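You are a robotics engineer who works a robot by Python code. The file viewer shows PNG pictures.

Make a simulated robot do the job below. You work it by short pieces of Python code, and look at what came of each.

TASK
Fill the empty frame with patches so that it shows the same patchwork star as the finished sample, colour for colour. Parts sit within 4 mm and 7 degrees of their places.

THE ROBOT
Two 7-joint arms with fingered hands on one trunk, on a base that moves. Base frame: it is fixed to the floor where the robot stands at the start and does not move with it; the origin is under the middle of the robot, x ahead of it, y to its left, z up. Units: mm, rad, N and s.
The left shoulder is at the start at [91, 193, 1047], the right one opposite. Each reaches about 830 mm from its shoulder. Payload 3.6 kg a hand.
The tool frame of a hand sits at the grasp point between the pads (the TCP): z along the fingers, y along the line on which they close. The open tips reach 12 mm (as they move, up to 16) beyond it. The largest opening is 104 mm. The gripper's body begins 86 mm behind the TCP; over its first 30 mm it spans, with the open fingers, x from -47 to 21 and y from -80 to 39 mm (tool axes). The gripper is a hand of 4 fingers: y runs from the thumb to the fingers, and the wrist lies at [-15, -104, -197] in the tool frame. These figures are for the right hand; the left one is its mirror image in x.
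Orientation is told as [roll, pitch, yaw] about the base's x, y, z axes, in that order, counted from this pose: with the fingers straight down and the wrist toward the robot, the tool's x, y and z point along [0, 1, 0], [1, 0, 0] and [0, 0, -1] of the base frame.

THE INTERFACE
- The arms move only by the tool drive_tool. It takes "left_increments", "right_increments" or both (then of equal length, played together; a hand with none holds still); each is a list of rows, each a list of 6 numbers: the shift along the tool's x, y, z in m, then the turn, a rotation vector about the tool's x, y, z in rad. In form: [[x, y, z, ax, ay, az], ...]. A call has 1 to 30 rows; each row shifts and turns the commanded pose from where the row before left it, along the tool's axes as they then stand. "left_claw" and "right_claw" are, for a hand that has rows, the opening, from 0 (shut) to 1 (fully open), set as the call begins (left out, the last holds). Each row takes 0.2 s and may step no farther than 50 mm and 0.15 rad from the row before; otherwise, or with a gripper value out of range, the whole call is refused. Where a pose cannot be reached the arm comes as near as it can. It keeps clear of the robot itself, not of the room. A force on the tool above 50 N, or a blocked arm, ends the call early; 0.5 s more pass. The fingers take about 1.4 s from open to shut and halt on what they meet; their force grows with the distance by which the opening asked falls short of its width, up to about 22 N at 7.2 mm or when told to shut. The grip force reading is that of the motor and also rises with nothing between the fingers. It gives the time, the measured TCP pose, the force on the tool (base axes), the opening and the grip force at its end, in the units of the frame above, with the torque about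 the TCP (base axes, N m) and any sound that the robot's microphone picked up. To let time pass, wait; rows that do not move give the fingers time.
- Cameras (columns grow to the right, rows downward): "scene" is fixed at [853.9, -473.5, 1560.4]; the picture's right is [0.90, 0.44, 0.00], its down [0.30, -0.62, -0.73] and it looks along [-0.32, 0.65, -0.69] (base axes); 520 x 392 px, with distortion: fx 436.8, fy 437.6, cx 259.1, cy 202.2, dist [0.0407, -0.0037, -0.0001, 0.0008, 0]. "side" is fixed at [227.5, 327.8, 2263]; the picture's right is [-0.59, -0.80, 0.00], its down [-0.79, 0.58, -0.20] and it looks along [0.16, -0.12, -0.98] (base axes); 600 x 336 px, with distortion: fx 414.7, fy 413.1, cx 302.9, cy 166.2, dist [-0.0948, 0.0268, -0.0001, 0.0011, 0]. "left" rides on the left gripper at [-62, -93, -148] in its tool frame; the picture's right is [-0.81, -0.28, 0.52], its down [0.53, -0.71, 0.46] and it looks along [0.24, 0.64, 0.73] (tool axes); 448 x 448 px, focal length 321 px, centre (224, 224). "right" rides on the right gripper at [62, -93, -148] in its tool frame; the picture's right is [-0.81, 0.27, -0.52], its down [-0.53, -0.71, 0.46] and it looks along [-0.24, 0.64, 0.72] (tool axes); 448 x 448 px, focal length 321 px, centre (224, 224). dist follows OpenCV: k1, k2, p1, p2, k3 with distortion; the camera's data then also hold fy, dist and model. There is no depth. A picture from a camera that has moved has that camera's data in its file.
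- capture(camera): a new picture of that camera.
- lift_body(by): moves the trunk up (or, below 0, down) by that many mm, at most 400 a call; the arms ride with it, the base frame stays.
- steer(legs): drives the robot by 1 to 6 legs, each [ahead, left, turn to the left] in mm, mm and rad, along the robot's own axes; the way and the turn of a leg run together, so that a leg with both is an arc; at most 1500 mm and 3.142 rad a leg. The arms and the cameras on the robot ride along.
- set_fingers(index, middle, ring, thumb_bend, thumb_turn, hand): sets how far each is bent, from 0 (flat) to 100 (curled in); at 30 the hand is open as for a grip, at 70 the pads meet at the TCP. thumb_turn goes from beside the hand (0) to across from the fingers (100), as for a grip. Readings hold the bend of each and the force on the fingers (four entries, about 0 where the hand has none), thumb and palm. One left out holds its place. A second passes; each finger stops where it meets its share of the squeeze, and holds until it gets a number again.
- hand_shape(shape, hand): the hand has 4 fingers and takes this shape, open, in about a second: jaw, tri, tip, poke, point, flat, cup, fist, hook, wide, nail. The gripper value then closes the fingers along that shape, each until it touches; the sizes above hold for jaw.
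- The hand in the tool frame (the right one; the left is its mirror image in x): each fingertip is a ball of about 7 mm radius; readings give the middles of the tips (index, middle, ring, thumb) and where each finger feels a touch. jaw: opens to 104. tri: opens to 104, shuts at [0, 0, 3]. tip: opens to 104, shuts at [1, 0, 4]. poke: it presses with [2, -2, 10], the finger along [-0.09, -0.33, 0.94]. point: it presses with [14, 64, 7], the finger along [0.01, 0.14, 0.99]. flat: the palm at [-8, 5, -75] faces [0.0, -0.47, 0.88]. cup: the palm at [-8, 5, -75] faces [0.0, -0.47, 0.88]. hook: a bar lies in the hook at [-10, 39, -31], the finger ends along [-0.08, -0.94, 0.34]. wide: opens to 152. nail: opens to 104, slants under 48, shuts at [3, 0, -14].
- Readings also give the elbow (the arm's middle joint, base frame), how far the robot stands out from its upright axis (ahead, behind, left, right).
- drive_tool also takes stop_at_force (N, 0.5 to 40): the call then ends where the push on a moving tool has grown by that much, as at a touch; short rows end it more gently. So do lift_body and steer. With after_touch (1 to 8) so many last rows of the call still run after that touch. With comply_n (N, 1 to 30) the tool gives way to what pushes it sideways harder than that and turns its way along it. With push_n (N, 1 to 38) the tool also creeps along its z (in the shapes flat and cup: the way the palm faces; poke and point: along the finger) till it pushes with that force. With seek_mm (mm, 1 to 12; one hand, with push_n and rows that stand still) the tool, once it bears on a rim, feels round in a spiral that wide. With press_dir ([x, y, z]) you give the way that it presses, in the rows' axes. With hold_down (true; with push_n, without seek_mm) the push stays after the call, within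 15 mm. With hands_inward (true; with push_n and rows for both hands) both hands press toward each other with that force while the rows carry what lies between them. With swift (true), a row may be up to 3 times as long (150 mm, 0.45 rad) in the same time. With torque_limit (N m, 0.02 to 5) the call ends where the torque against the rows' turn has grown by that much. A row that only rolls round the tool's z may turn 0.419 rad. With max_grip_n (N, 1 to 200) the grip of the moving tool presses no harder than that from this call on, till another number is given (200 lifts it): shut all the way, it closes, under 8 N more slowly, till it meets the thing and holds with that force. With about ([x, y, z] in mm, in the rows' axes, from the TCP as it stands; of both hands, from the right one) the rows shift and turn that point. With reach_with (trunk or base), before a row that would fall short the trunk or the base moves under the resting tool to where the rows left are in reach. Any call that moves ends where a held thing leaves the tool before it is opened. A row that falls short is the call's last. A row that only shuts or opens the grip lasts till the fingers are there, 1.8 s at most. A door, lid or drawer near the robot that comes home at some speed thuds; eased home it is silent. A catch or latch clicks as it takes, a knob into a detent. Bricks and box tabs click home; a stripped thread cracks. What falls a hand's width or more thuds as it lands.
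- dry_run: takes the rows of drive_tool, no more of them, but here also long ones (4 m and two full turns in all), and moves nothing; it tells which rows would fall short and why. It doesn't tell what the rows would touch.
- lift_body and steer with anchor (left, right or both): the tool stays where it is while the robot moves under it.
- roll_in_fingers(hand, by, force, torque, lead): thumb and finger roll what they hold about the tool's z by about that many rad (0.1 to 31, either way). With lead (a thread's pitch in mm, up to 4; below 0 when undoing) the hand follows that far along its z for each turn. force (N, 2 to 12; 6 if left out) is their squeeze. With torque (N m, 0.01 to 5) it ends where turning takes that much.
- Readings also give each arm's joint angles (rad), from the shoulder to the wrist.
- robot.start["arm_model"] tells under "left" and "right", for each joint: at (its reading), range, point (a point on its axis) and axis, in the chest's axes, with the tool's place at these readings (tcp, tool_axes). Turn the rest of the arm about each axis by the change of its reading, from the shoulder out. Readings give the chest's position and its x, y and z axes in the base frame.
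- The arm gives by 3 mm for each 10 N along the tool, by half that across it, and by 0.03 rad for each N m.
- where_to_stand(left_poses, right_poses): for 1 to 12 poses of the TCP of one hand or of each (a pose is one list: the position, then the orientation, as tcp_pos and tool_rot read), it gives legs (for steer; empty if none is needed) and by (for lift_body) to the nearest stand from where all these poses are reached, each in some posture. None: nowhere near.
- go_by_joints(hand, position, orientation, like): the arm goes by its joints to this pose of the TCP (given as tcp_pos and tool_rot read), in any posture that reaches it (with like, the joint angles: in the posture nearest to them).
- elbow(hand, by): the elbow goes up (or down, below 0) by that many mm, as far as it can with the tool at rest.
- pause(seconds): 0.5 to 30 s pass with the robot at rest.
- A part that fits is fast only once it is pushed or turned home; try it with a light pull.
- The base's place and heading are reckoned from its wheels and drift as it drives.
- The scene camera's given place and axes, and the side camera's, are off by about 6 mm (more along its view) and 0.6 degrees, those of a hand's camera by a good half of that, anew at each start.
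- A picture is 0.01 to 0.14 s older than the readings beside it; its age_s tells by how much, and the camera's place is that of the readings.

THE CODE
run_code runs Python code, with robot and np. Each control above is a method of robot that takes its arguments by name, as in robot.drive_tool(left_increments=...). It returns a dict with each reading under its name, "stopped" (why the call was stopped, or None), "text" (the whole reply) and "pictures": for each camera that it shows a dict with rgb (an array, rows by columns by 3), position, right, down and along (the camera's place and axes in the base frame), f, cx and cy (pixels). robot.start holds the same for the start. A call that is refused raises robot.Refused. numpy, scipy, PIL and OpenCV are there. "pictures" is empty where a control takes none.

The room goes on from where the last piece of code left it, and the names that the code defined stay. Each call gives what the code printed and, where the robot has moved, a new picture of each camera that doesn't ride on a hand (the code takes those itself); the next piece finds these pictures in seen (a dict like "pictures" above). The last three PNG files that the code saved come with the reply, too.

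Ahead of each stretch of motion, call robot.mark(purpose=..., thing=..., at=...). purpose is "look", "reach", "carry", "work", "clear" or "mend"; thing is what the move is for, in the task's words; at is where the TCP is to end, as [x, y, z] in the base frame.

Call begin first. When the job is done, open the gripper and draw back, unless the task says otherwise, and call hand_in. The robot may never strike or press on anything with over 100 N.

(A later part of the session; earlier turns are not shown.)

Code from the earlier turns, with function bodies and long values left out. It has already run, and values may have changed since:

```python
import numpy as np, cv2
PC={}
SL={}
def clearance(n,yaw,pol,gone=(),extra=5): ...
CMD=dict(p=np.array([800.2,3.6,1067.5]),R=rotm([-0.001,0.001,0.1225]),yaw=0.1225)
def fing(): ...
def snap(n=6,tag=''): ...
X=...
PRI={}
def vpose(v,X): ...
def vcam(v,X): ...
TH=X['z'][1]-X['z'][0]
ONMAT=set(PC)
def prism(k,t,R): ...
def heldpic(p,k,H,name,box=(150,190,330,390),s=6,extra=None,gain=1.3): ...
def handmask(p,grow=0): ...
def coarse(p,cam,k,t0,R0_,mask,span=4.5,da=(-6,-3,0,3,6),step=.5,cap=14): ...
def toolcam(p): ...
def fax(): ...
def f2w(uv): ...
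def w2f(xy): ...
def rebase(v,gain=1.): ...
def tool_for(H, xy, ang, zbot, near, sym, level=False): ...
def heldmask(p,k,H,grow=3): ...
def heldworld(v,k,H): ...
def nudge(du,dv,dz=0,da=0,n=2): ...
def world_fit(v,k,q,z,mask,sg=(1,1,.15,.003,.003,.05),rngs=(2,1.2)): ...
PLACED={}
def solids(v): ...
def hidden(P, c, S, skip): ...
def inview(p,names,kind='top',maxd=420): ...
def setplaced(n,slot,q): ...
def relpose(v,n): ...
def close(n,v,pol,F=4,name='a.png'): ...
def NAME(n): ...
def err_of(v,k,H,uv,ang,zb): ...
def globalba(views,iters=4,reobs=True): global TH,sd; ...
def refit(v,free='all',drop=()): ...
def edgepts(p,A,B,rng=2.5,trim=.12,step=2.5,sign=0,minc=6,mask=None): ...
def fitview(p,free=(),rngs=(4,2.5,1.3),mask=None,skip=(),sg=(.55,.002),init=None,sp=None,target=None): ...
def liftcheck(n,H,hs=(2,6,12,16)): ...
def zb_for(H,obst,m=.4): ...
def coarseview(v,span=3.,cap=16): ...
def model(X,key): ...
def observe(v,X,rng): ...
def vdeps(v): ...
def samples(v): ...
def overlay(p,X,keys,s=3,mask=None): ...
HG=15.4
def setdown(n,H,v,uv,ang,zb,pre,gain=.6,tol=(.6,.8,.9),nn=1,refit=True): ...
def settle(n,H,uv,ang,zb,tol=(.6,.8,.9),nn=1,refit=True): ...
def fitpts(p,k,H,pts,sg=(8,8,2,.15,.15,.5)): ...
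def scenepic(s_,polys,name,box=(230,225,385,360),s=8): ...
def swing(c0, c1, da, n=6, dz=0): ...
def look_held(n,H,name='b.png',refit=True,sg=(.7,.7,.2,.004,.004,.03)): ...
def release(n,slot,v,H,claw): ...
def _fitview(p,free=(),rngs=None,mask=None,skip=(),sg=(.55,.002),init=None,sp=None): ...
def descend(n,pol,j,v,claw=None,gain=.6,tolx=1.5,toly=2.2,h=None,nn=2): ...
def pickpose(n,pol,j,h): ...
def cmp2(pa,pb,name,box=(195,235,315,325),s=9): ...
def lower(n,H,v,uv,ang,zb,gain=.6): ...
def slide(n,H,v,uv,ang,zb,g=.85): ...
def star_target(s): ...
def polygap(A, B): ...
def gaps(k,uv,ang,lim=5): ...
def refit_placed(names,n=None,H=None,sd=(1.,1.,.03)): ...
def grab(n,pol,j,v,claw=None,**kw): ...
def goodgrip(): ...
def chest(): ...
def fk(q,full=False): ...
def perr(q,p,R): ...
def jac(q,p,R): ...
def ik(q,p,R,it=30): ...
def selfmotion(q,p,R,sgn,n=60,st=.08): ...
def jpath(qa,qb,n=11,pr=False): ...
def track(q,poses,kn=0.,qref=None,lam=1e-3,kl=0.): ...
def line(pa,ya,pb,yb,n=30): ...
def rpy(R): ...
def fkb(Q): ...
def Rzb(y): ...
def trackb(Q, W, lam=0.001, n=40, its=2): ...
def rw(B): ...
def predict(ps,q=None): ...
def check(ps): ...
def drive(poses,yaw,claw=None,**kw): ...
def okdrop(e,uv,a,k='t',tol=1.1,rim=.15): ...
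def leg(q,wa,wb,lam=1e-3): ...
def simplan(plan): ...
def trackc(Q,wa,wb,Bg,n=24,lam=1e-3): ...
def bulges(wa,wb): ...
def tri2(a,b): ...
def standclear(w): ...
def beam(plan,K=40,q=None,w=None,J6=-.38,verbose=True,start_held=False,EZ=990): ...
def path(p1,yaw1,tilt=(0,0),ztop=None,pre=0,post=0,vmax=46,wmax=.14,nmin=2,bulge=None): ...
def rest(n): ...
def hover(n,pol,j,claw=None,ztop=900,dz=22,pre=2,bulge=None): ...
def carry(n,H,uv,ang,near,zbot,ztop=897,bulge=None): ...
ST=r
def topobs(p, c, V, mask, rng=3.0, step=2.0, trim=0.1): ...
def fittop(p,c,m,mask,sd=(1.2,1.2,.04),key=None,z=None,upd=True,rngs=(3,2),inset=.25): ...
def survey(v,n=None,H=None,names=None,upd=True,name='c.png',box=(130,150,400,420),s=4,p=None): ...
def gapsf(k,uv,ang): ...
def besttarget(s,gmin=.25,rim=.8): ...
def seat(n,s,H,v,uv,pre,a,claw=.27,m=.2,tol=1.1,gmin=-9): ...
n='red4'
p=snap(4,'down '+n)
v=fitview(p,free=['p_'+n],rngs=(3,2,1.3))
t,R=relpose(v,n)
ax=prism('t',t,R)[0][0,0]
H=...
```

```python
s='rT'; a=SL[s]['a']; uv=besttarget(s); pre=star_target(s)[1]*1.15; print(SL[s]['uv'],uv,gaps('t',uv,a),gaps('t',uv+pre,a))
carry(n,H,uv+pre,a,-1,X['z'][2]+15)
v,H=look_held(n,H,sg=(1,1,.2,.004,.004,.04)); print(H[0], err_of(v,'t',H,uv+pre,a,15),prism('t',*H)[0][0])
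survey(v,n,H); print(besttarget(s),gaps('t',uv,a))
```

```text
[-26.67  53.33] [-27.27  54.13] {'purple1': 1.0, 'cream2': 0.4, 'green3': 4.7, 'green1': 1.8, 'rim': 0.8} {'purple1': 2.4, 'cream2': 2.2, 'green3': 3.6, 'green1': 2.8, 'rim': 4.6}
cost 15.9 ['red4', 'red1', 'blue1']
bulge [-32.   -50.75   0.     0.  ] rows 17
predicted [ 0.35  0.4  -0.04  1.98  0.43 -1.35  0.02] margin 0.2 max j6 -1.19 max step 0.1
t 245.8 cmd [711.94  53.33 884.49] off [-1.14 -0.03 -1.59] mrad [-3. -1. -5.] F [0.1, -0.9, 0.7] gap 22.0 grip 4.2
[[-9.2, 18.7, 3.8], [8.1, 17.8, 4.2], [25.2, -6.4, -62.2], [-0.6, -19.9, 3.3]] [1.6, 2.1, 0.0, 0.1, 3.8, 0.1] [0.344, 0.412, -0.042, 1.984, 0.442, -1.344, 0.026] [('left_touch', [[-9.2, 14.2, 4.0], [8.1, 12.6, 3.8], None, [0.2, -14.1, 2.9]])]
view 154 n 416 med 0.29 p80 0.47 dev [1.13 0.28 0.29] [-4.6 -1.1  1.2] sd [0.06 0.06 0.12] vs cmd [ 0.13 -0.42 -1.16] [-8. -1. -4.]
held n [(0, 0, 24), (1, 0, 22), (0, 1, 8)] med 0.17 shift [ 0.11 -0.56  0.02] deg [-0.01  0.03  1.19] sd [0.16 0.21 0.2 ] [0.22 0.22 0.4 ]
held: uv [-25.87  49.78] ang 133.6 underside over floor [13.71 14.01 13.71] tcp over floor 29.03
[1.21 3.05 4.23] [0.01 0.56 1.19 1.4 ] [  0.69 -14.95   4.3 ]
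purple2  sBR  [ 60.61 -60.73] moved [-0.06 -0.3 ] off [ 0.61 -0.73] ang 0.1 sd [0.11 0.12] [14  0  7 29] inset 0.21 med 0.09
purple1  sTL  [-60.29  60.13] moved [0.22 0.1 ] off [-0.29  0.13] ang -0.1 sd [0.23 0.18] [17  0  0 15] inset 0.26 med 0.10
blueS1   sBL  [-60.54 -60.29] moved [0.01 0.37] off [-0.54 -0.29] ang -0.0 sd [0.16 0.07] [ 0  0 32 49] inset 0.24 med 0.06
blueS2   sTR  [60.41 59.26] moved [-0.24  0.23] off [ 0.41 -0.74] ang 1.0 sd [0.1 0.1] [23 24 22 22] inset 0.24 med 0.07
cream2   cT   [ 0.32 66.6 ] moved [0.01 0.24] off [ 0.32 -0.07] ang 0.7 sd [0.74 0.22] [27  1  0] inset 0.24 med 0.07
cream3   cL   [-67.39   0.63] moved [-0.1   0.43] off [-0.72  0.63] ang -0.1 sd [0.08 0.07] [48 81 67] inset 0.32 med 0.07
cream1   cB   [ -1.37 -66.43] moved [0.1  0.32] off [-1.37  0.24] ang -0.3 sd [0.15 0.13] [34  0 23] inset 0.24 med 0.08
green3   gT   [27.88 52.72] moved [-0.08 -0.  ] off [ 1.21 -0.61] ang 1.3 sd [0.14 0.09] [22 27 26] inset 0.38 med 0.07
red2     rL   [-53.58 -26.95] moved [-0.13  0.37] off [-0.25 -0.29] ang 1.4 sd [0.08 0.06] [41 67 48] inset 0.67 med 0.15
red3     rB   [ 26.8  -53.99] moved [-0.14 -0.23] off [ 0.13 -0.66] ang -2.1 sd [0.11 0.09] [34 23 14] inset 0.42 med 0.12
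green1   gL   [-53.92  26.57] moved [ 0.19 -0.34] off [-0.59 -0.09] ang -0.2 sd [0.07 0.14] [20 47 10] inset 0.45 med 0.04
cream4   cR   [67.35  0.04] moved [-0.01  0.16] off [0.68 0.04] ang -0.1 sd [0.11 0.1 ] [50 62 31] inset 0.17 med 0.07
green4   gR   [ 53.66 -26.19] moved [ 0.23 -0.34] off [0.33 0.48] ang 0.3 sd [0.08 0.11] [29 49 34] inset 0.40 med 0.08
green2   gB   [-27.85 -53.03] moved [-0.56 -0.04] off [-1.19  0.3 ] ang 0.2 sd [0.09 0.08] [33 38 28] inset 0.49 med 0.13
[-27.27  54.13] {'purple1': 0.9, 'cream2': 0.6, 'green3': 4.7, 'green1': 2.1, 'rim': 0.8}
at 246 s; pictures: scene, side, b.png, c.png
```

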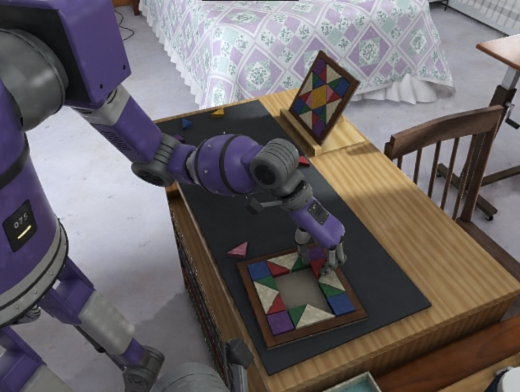

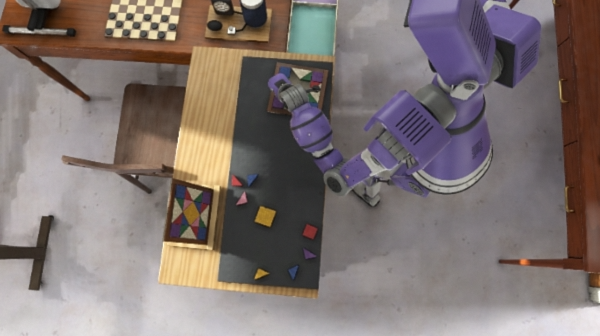

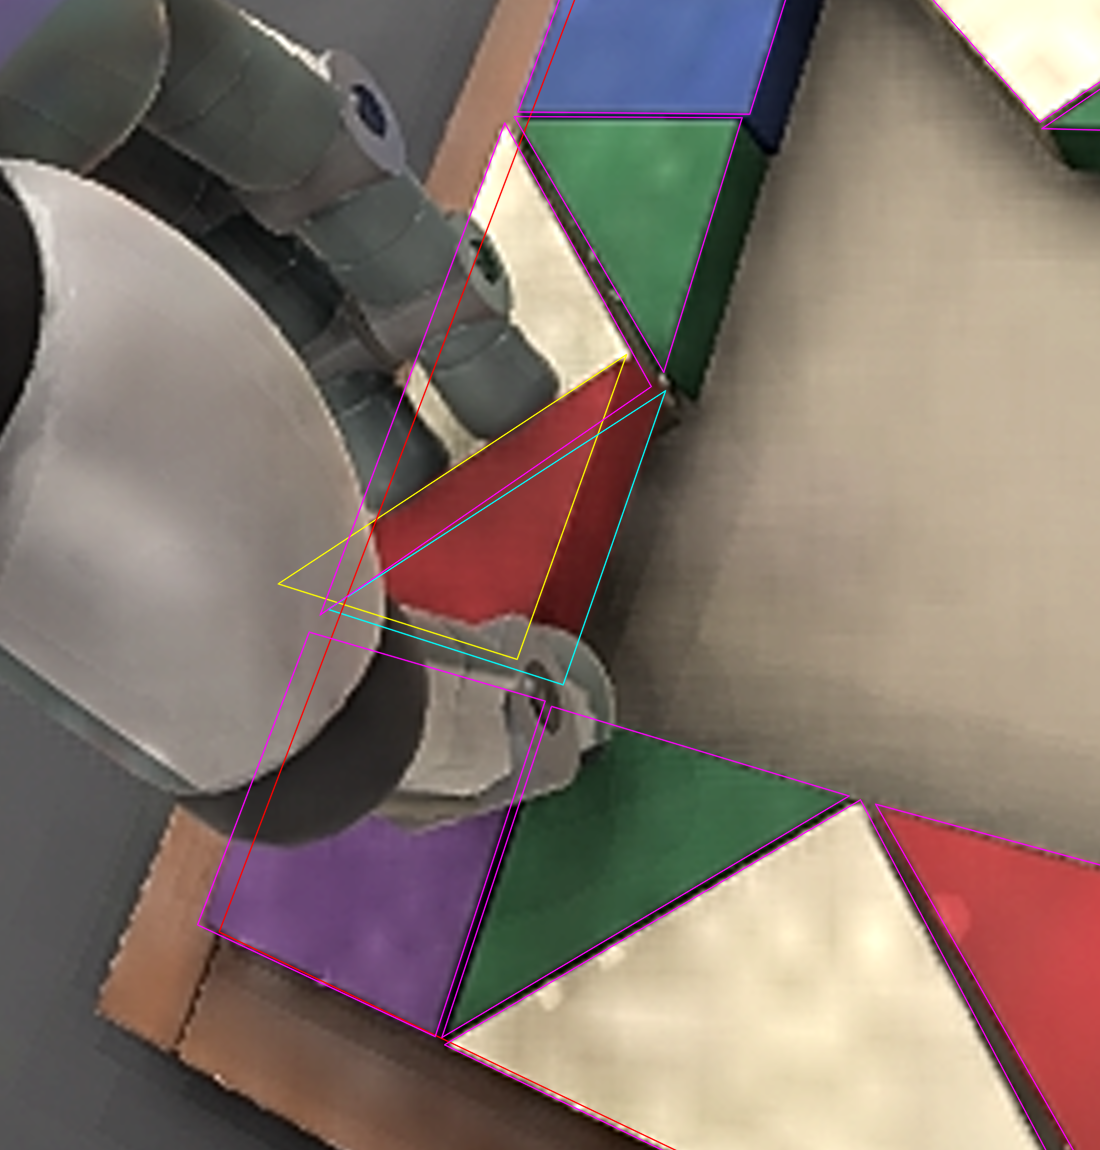

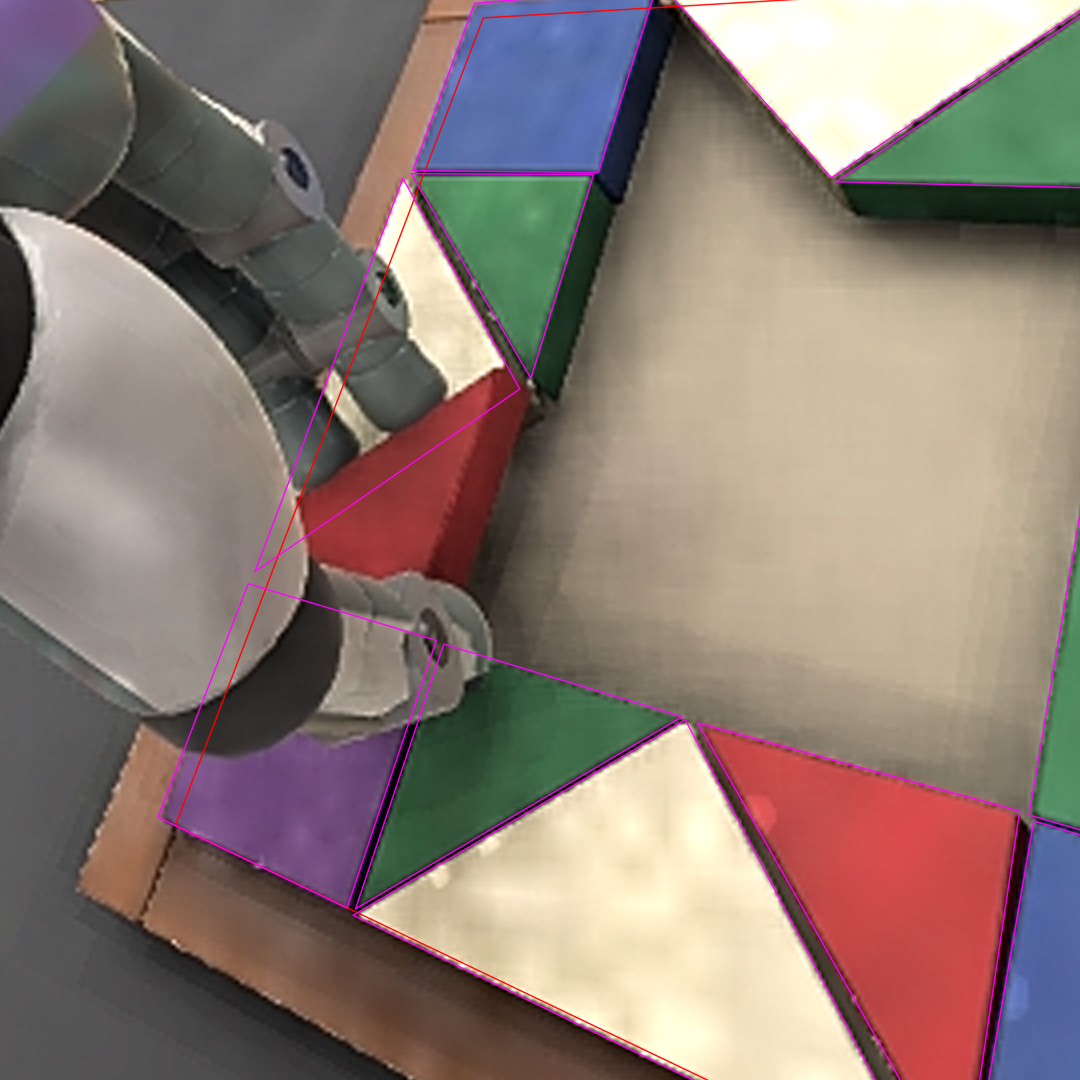

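```python
def survey(v,n=None,H=None,names=None,upd=True,name='c.png',box=(130,150,400,420),s=4,p=None,show=.45):
    p=snap(6,'survey') if p is None else p; mask=handmask(p) if n is None else heldmask(p,PC[n]['k'],H); c=vcam(v,X)
    for m in names or PLACED:
        o=w2f(X['q_'+m]); r=fittop(p,c,m,mask,upd=upd)
        if r is None: continue
        q,sd,cnt,ins,med=r
        if np.linalg.norm(w2f(q)-o)>show or m==list(PLACED)[-1]: print('%-8s %-4s'%(m,PLACED[m]),w2f(q),'moved',w2f(q)-o,'off',w2f(q)-SL[PLACED[m]]['uv'],'ang %.1f'%((np.degrees(q[2]-X['fr'][2]-SL[PLACED[m]]['a'])+45)%90-45),'sd',sd[:2],cnt,'inset %.2f med %.2f'%(ins,med))
    heldpic(p,'t',None,name,box=box,s=s,gain=1.4,extra=[(c,model(X,('in',)),(255,0,0))]+[(c,model(X,('ptop',m)),(255,0,255)) for m in PLACED])
uv=np.array([-27.3,54.2])
v=seat(n,s,H,v,uv,pre*.9,a,claw=.33,m=.15)
```

```text
t 247.0 cmd [712.72  53.55 879.15] off [0.08 1.75 0.05] mrad [2. 4. 4.] F [0.0, 0.3, 1.4] gap 21.0 grip 3.8
view 155 n 423 med 0.19 p80 0.39 dev [ 0.27 -0.9  -0.84] [-3.  -1.1 -1.8] sd [0.06 0.05 0.11] vs cmd [ 0.61  0.26 -0.3 ] [-0.  2.  1.]
held: uv [-25.84  51.4 ] ang 135.08 underside over floor [9.29 9.29 9.41] tcp over floor 24.55
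  err [-0.22 -0.6   0.31 -0.08] [1.4, 4.2, 0.0, 0.0, 4.1, 0.0] [[-8.9, 12.7, 4.0], [10.5, 13.3, 7.6], None, [1.5, -14.4, 2.7]]
[0.0, 0.3, 1.4]
  now {'purple1': 2.3, 'cream2': 1.6, 'green3': 2.7, 'green1': 2.6, 'rim': 3.6}
t 247.8 cmd [713.67  56.41 879.28] off [-0.37  0.69 -0.18] mrad [2. 4. 5.] F [0.1, -1.0, 2.9] gap 22.6 grip 3.9
view 156 n 453 med 0.2 p80 0.35 dev [ 0.77  0.59 -0.71] [-2.9 -0.8 -1.3] sd [0.06 0.04 0.11] vs cmd [ 0.4   0.63 -1.01] [-1.  2.  3.]
held: uv [-27.64  54.16] ang 135.11 underside over floor [8.72 8.73 8.81] tcp over floor 23.98
  err [ 0.34  0.04  0.78 -0.11] [1.9, 4.6, 0.0, 0.0, 5.0, 0.1] [[-8.6, 13.2, 4.6], [9.8, 13.9, 7.3], None, [-0.9, -15.2, 4.1]]
[0.1, -1.0, 2.9]
Traceback (most recent call last):
  File "code153", line 10, in <module>
    v=seat(n,s,H,v,uv,pre*.9,a,claw=.33,m=.15)
  File "code148", line 10, in seat
    if np.linalg.norm(F)>3: globals()['v']=v; raise RuntimeError('touch %s'%F)
                                              ^^^^^^^^^^^^^^^^^^^^^^^^^^^^^^^^
RuntimeError: touch [0.1, -1.0, 2.9]
at 248 s; pictures: scene, side, b.png
```

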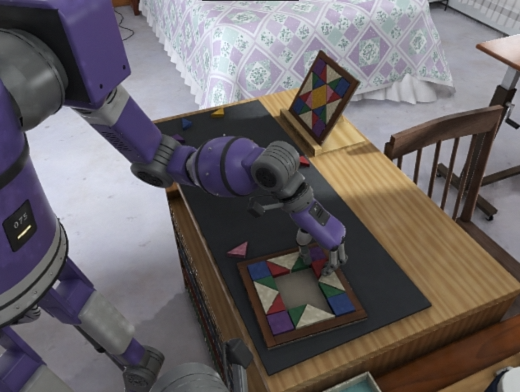

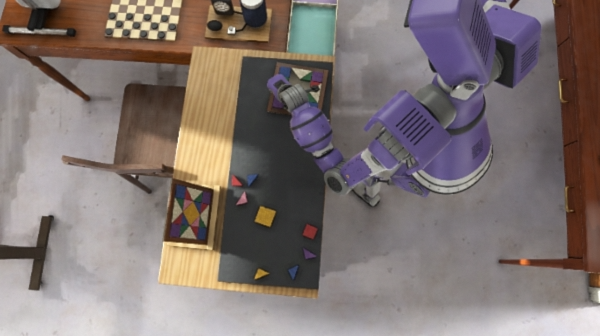

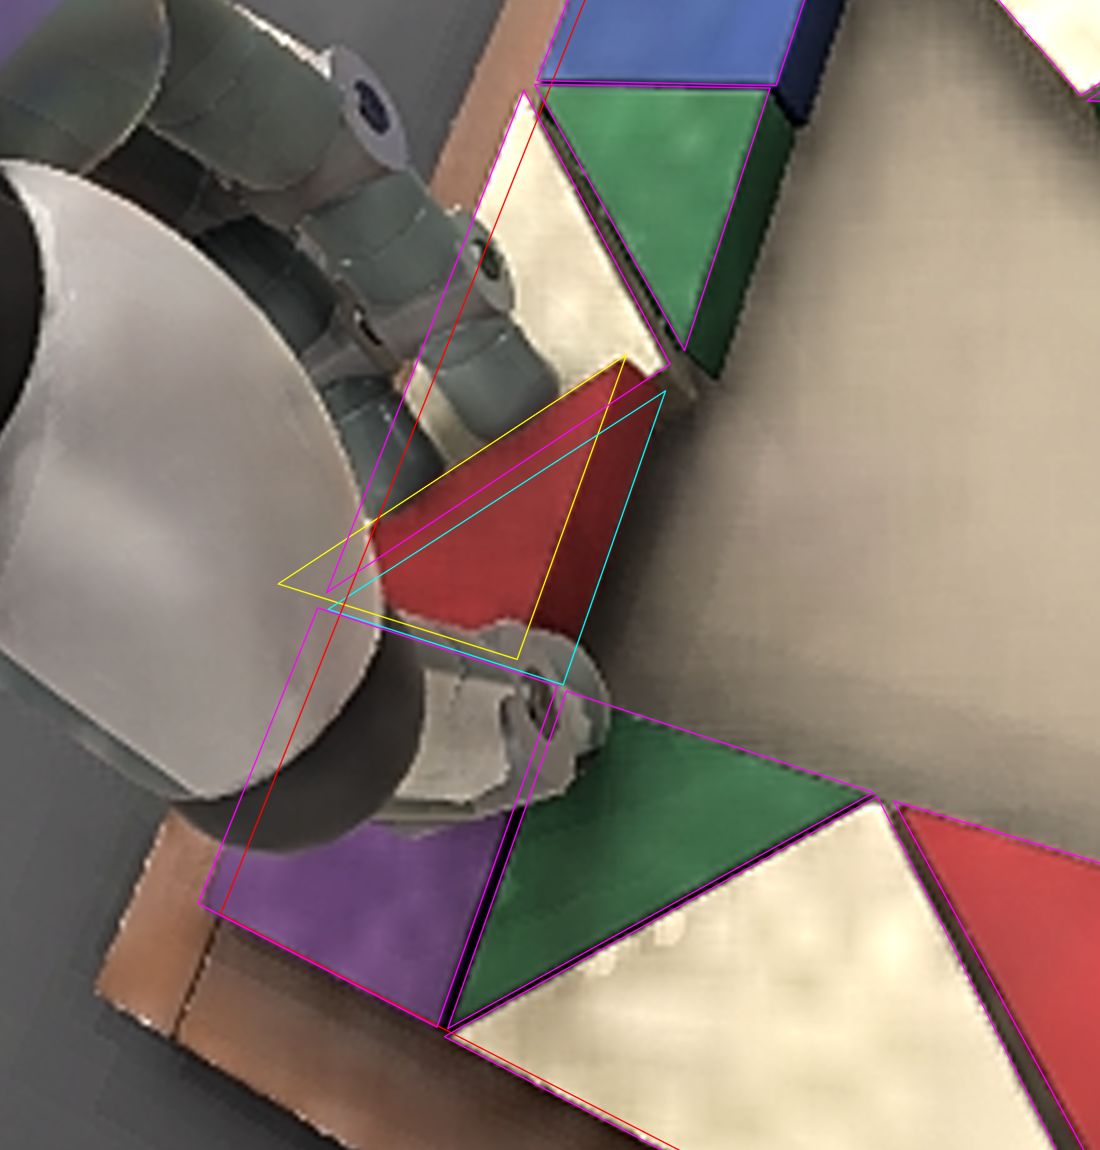

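```python
zb=zb_for(H,11,.4); nudge(.2,0,1.3,0,n=1)
v,H=look_held(n,H,refit=False); e=err_of(v,'t',H,uv,a,zb); print(e); fing()
if okdrop(e,uv,a,tol=1.2) and ST['left_ft_force'][2]<1.6:
    v=release(n,s,v,H,.33); survey(v)
```

```text
t 248.4 cmd [713.81  56.27 880.58] off [-0.71  0.73 -1.48] mrad [2. 6. 5.] F [0.3, -0.5, 0.6] gap 22.6 grip 3.6
view 157 n 455 med 0.19 p80 0.36 dev [1.12 0.13 0.03] [-4.  -1.1 -0.1] sd [0.05 0.04 0.11] vs cmd [ 1.    1.41 -2.08] [-1.  4.  4.]
held: uv [-27.58  55.12] ang 135.13 underside over floor [8.97 8.94 9.01] tcp over floor 24.2
[ 0.28 -0.92  0.81 -0.13]
[[-9.2, 18.7, 3.8], [8.6, 18.6, 3.5], [25.2, -5.1, -63.0], [-0.8, -19.8, 2.8]] [1.9, 3.0, 0.0, 0.0, 4.4, 0.0] [0.349, 0.407, -0.044, 1.963, 0.417, -1.335, 0.038] [('left_touch', [[-8.1, 13.0, 4.1], [9.6, 13.0, 6.2], None, [-0.1, -14.2, 3.2]])]
  now {'purple1': 0.5, 'cream2': 0.2, 'green1': 3.1, 'rim': -0.2}
at 248 s; pictures: scene, side, b.png
```

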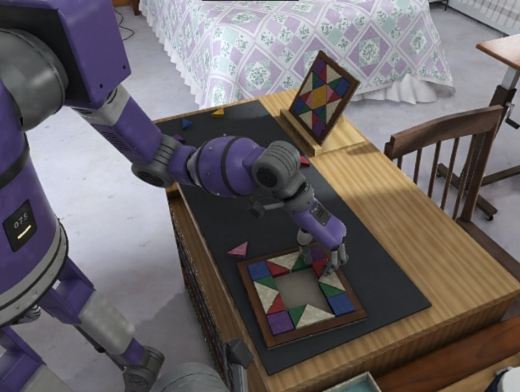

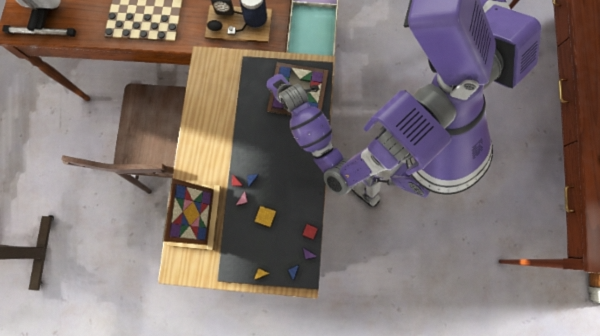

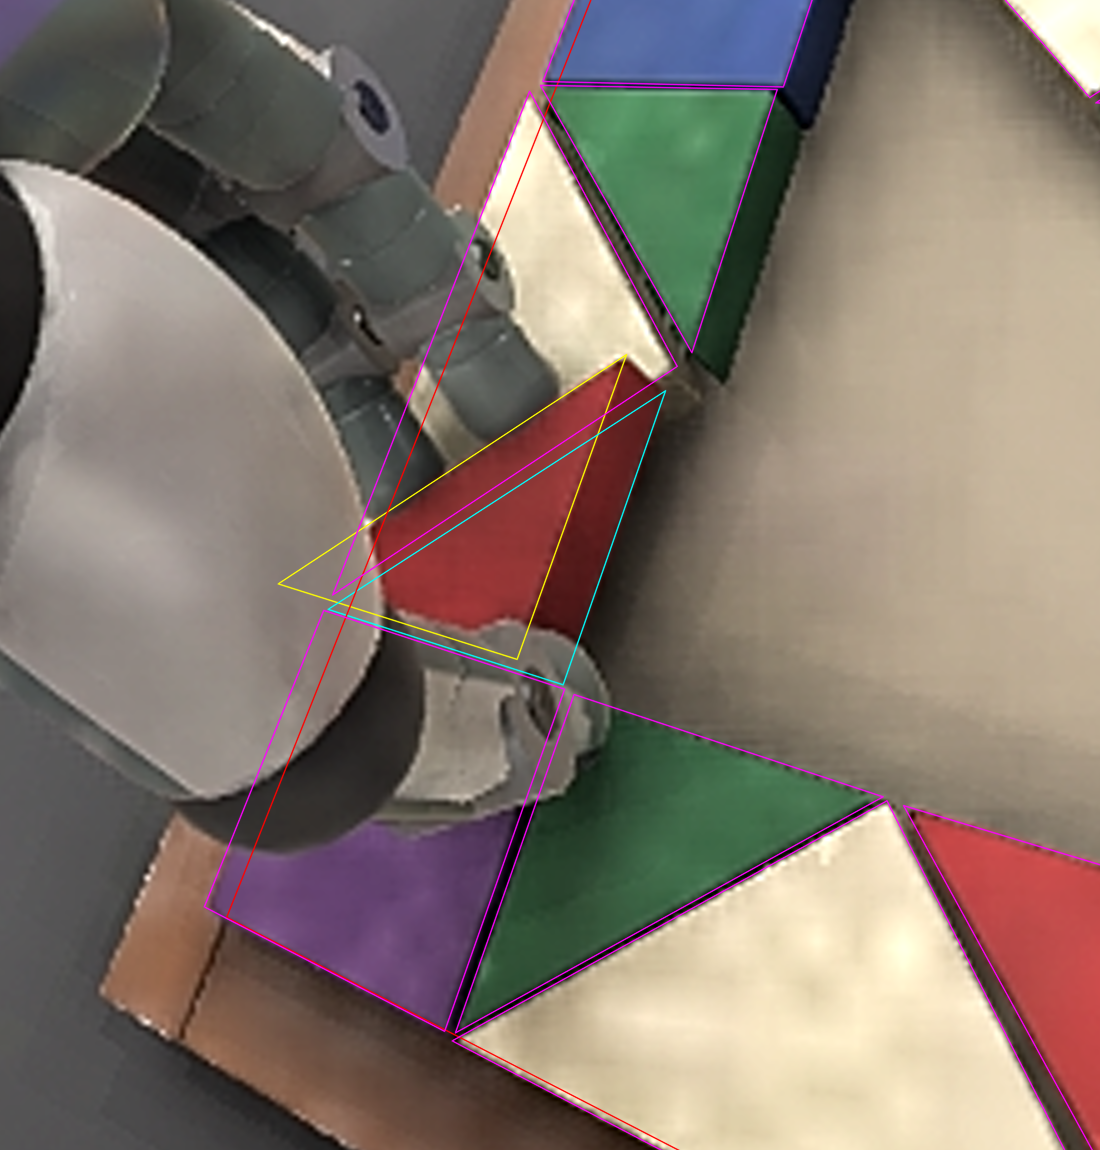

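```python
nudge(.2,-.8,.4,0,n=1)
v,H=look_held(n,H,refit=False); e=err_of(v,'t',H,uv,a,zb); print(e); fing()
if okdrop(e,uv,a,tol=1.2) and ST['left_ft_force'][2]<1.6:
    v=release(n,s,v,H,.33); survey(v)
```

```text
t 248.9 cmd [713.37  55.57 880.98] off [-0.97  2.13 -1.78] mrad [2. 6. 5.] F [0.3, -0.9, 0.7] gap 22.5 grip 4.1
view 158 n 452 med 0.21 p80 0.39 dev [0.68 0.07 0.04] [-3.4 -1.1 -1.5] sd [0.06 0.05 0.11] vs cmd [ 0.47  1.59 -1.32] [-1.  3.  3.]
held: uv [-27.89  54.08] ang 135.1 underside over floor [10.12 10.11 10.2 ] tcp over floor 25.37
[ 0.59  0.13 -0.36 -0.1 ]
[[-9.2, 18.7, 3.8], [8.5, 17.8, 6.0], [25.2, -5.1, -63.0], [-0.8, -19.8, 2.8]] [2.0, 2.4, 0.0, 0.0, 4.2, 0.1] [0.346, 0.407, -0.042, 1.97, 0.417, -1.339, 0.04] [('left_touch', [[-8.9, 12.7, 3.4], [9.1, 12.8, 3.8], None, [0.0, -14.4, 3.1]])]
  now {'purple1': 0.2, 'cream2': 1.1, 'green1': 2.1, 'rim': 0.9}
t 250.1 cmd [713.37  55.57 880.98] off [-0.87  2.13 -1.78] mrad [2. 6. 5.] F [0.1, 0.1, 0.3] gap 32.5 grip 0.0
coarse 20.2 [-0.5 -0.5] 1.5
view 159 n 499 med 0.22 p80 0.41 dev [ 0.63  0.13 -0.05] [-4.6 -0.5 -0.8] sd [0.05 0.04 0.09] vs cmd [ 0.49  1.69 -1.37] [-2.  4.  4.]
PLACED red4 rT [-31.73  46.66] off [-5.06 -6.68] -6.1 [0.75 0.91 0.02] [0.0, 0.0, 0.1, 0.0, 0.0, 0.0]
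red4     rT   [-30.97  47.75] moved [0.76 1.09] off [-4.3  -5.59] ang -4.2 sd [0.37 0.53] [25  3  0] inset 0.24 med 0.30
at 250 s; pictures: scene, side, b.png, c.png
```

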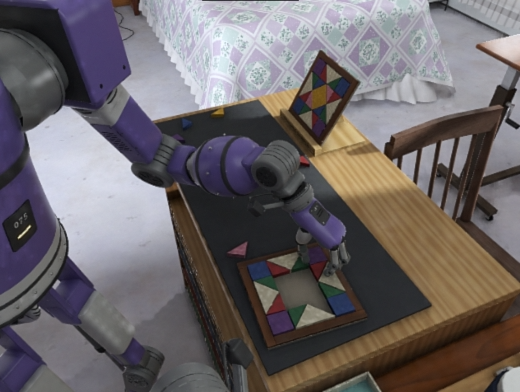

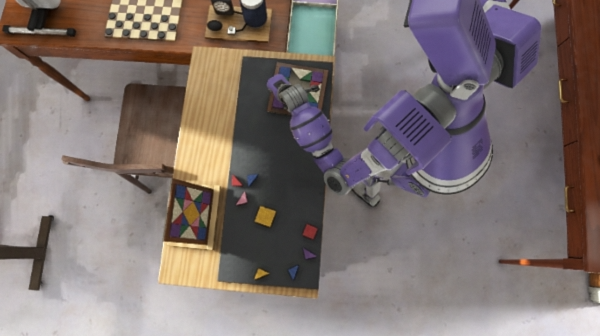

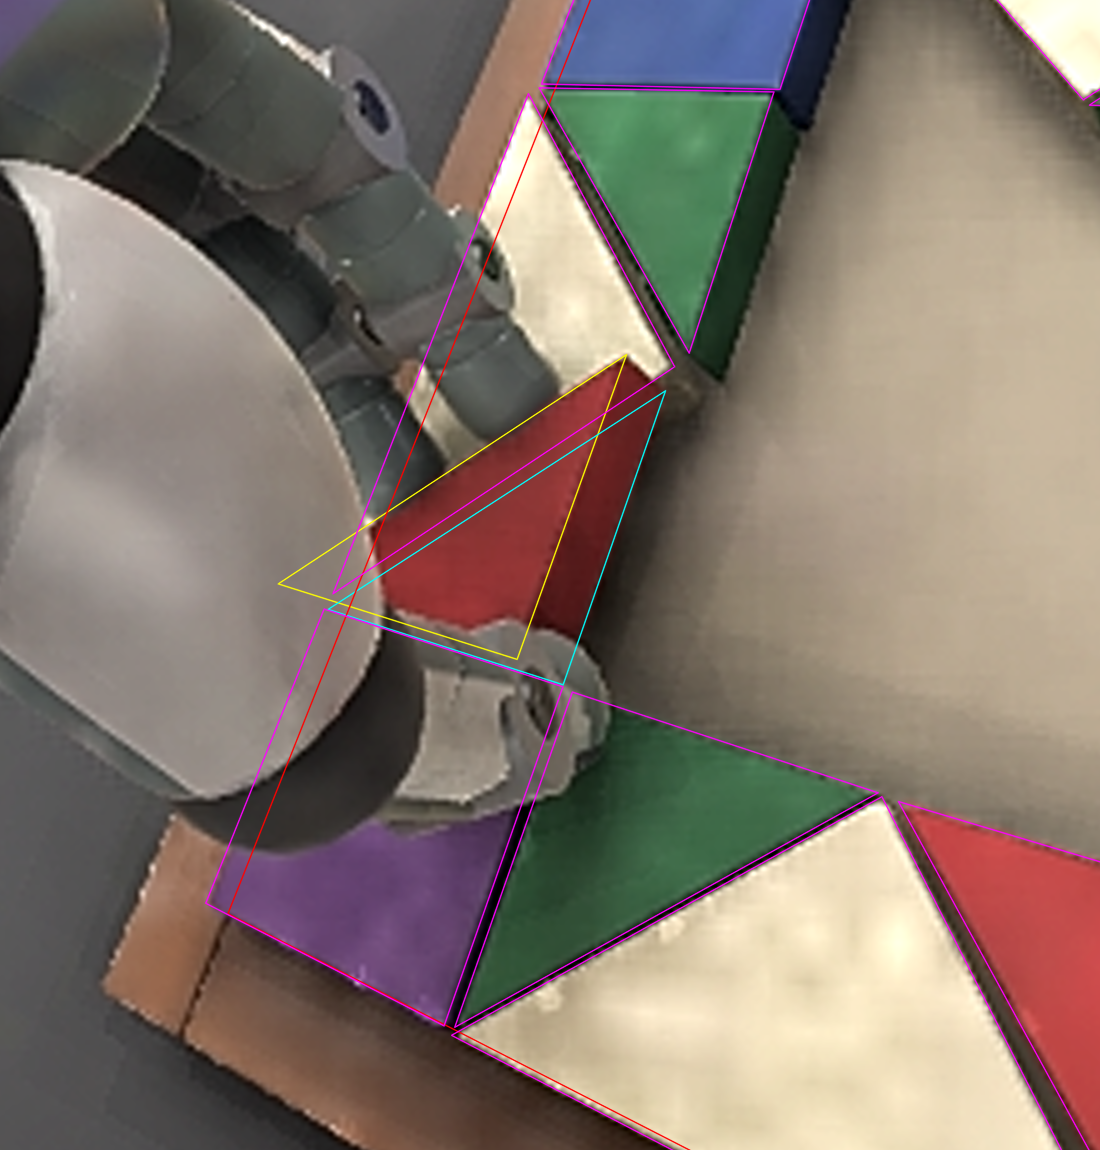

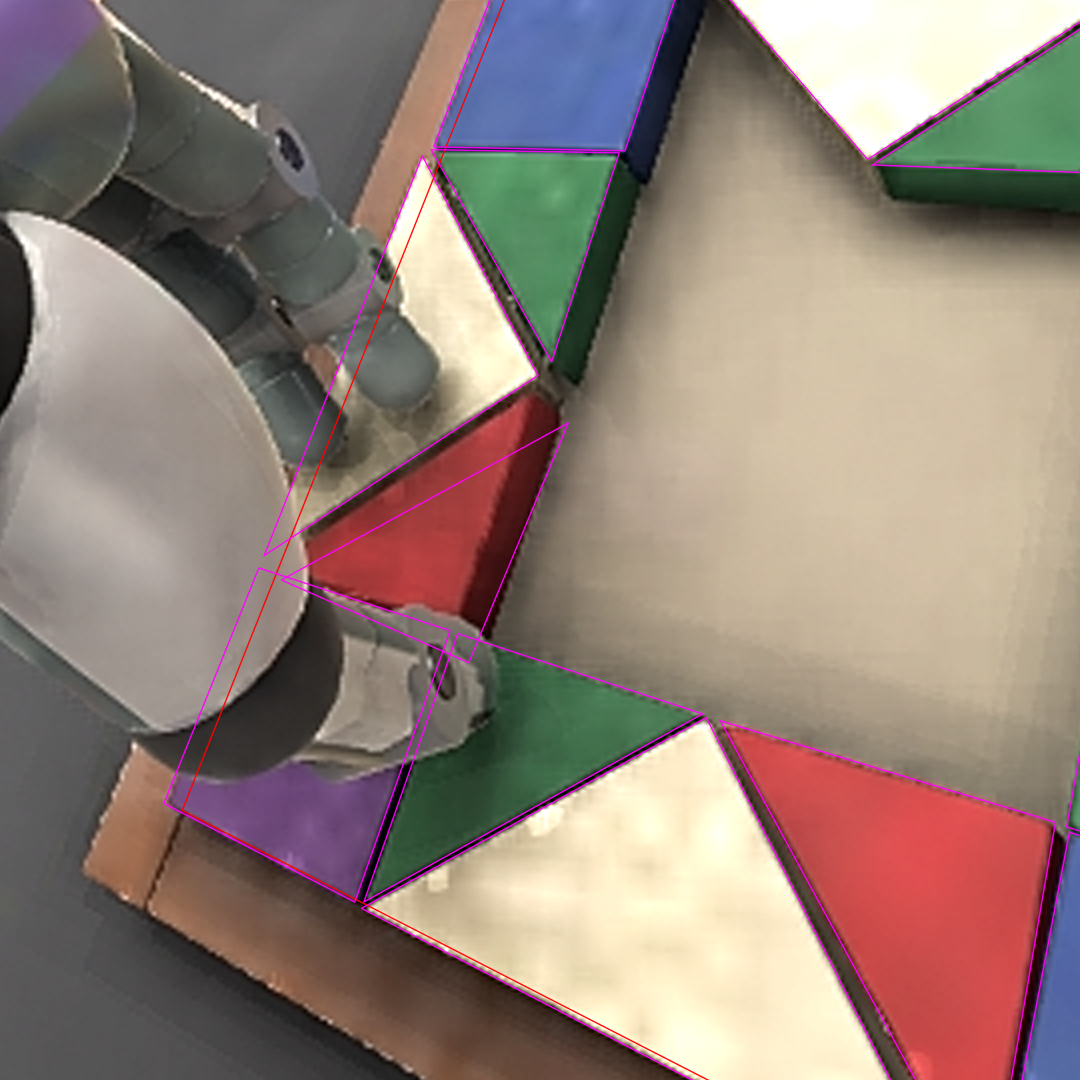

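```python
X['q_red4'][:]=np.r_[f2w(np.array([-27.9,53.8]))[:2],X['fr'][2]+a]; PRI['q_red4'][0][:]=X['q_red4']
p=snap(6,'x'); v=fitview(p,skip=tuple(ONMAT),sg=(.7,.0025)); survey(v,p=p)
def release(n,slot,v,H,claw):
    k=PC[n]['k']; tp,tR=vpose(v,X); t=tp+tR@H[0]; R=tR@H[1]; t=t-R[:,2]*TH*.7; q=np.r_[t[:2],np.arctan2(R[1,0]-R[0,1],R[0,0]+R[1,1])]
    robot.mark(purpose='clear',thing=NAME(n),at=[float(a) for a in CMD['p']+[0,0,25]])
    drive([(CMD['p'],CMD['R'])],CMD['yaw'],claw=claw); setplaced(n,slot,q); PRI['q_'+n][1][:]=[.7,.7,.02]
    p=snap(6,'released '+n); v=fitview(p,skip=tuple(ONMAT)+(n,),sg=(.7,.0025)); rebase(v,.6); print(ST['left_finger forces']); return v
```

```text
view 160 n 488 med 0.23 p80 0.46 dev [0.68 0.02 0.42] [-1.2  0.8 -1.5] sd [0.05 0.05 0.11] vs cmd [0.15 0.23 0.19] [3. 2. 0.]
red4     rT   [-27.69  53.26] moved [ 0.21 -0.54] off [-1.02 -0.07] ang 0.6 sd [0.21 0.46] [30 36  0] inset 0.22 med 0.15
at 250 s; pictures: c.png
```

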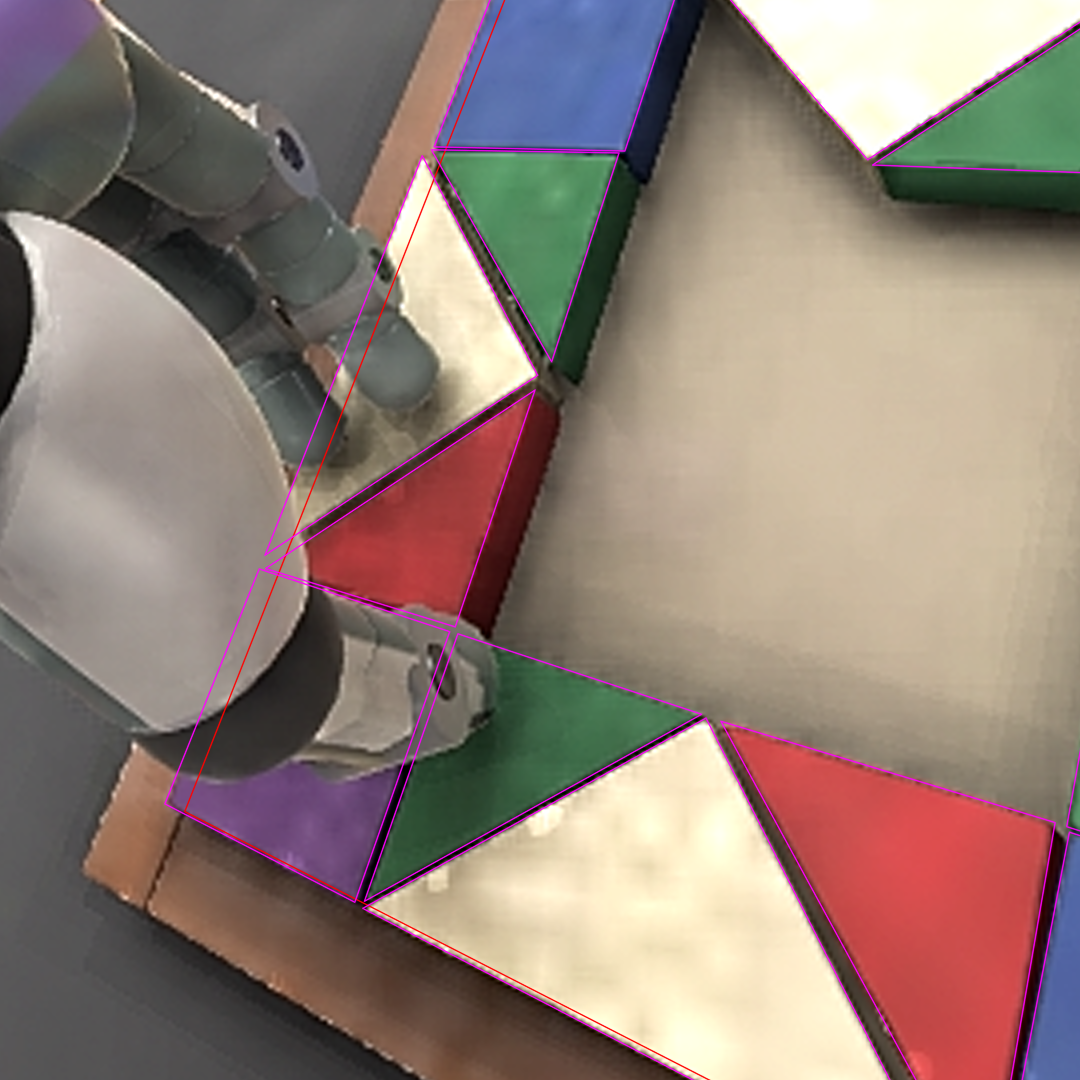

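```python
n='red1'; print(clearance(n,pickpose(n,0,0,HG)[1],0,gone=tuple(PLACED)))
v=hover(n,0,0)
```

```text
(np.float64(18.2), 'blue1')
cost 20.4 ['red1', 'blue1', 'blue2']
bulge [-0. -0.  0.  0.] rows 17
predicted [ 0.37  0.39  0.59  1.71 -0.25 -1.61  0.9 ] margin 0.4 max j6 -1.34 max step 0.04
t 253.9 cmd [553.09 375.47 885.62] off [0.61 1.33 0.78] mrad [ 1.  1. -6.] F [0.5, 0.8, 0.0] gap 33.3 grip 0.1
coarse 10.3 [0. 0.] 0.0
held n [(0, 0, 11), (0, 1, 16), (1, 1, 17), (0, 2, 21)] med 0.17 shift [-1.07  0.08 -0.  ] deg [-0.01 -0.01  0.24] sd [0.1  0.08 0.01] [0.06 0.06 0.33]
far view 161 vs cmd [0.85 0.59 0.75] [ 1.  0. -5.]
red1 [552.05 373.24   1.68] in tool [ 2.15 -2.65 27.16] [0.384, 0.368, 0.607, 1.705, -0.269, -1.599, 0.873] [339.1, 92.6, 991.1]
at 254 s; pictures: scene, side, a.png
```

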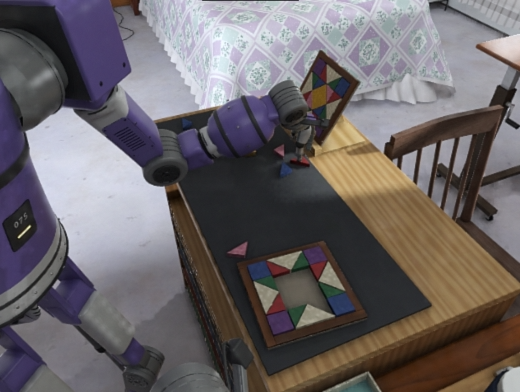

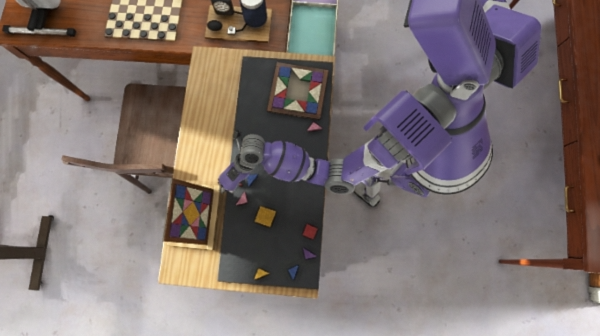

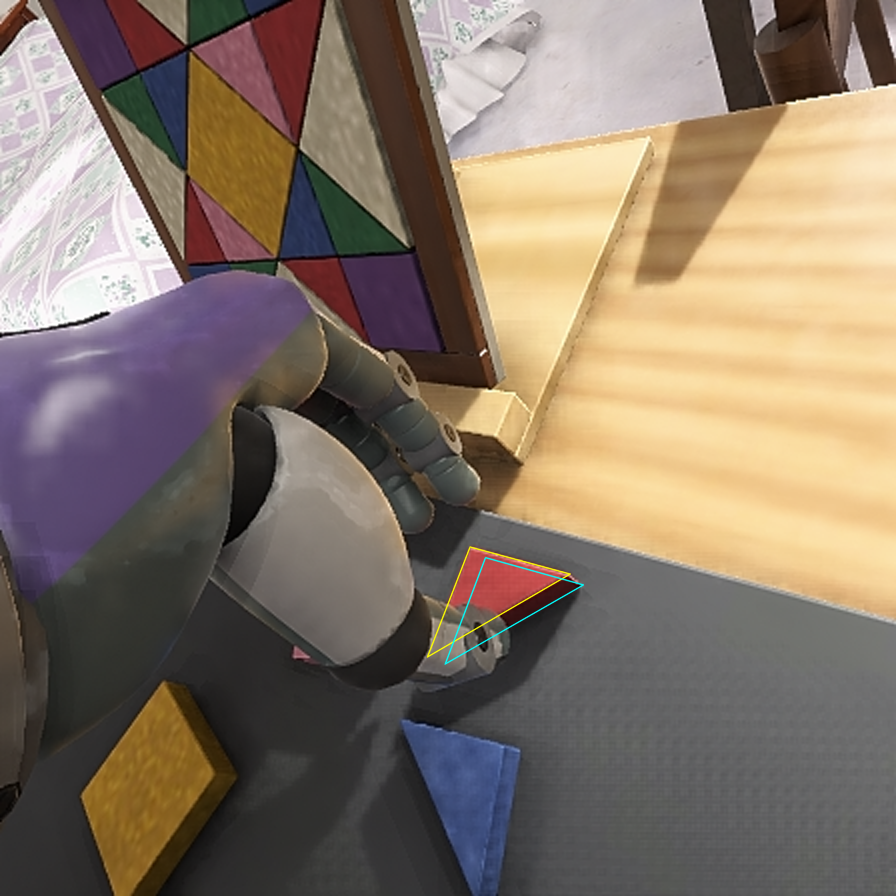

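```python
v,H=grab(n,0,0,v,gain=.7); print(goodgrip())
```

```text
t 255.3 cmd [552.   375.55 863.92] off [-0.8  -1.35  0.38] mrad [1. 2. 1.] F [0.0, 0.9, 0.4] gap 33.3 grip 0.1
coarse 10.7 [ 0.5 -1. ] 0.0
held n [(0, 0, 13), (0, 1, 21), (1, 1, 18), (0, 2, 22)] med 0.18 shift [-0.91 -0.05 -0.  ] deg [-0.02 -0.01 -0.17] sd [0.1  0.07 0.01] [0.06 0.06 0.3 ]
far view 162 vs cmd [-0.47 -0.82  0.53] [ 2.  2. -1.]
  patch in tool [ 0.15 -2.54  5.23] err [-0.09 -0.24  0.82] [0.0, 0.0, 0.0, 0.1, 0.1, 0.0]
t 255.7 cmd [552.09 375.38 863.42] off [ 0.11 -0.48  0.88] mrad [3. 2. 1.] F [0.7, -0.8, 0.5] gap 33.3 grip 0.2
coarse 10.8 [2. 1.] 0.0
held n [(0, 0, 14), (0, 1, 22), (1, 1, 18), (0, 2, 22)] med 0.21 shift [-0.72 -0.06 -0.  ] deg [-0.02 -0.01 -0.06] sd [0.1  0.07 0.01] [0.06 0.06 0.29]
far view 163 vs cmd [-0.32 -0.19  0.76] [ 4.  1. -0.]
  patch in tool [-0.94 -2.18  4.98] err [-1.2   0.12  0.56] [0.0, 0.0, 0.0, 0.1, 0.0, 0.1]
t 257.0 cmd [551.86 375.25 863.96] off [ 0.44 -0.25  0.44] mrad [0. 2. 1.] F [0.7, -0.5, -0.4] gap 16.1 grip 4.1
[[-9.3, 15.3, 5.3], [8.5, 15.7, 4.1], [24.9, -6.6, -58.6], [-0.4, -17.3, 3.4]] [2.3, 1.7, 0.0, 0.0, 3.6, 0.0] [0.367, 0.346, 0.606, 1.669, -0.283, -1.541, 0.902] [('left_touch', [[-5.6, 11.0, 4.9], [4.6, 12.6, 4.0], None, [0.1, -11.2, 3.4]])]
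far view 164 vs cmd [0.   0.   0.33] [ 1.  0. -0.]
coarse 9.0 [0. 0.] 0.0
held n [(0, 0, 5), (0, 1, 13), (1, 1, 14), (0, 2, 13)] med 0.11 shift [ 1.21 -0.34  0.02] deg [ 0.06 -0.03 -1.89] sd [0.14 0.17 0.15] [0.17 0.17 0.53]
in hand [ 0.28 -2.52  5.1 ]
True
at 257 s; pictures: scene, side, a.png
```

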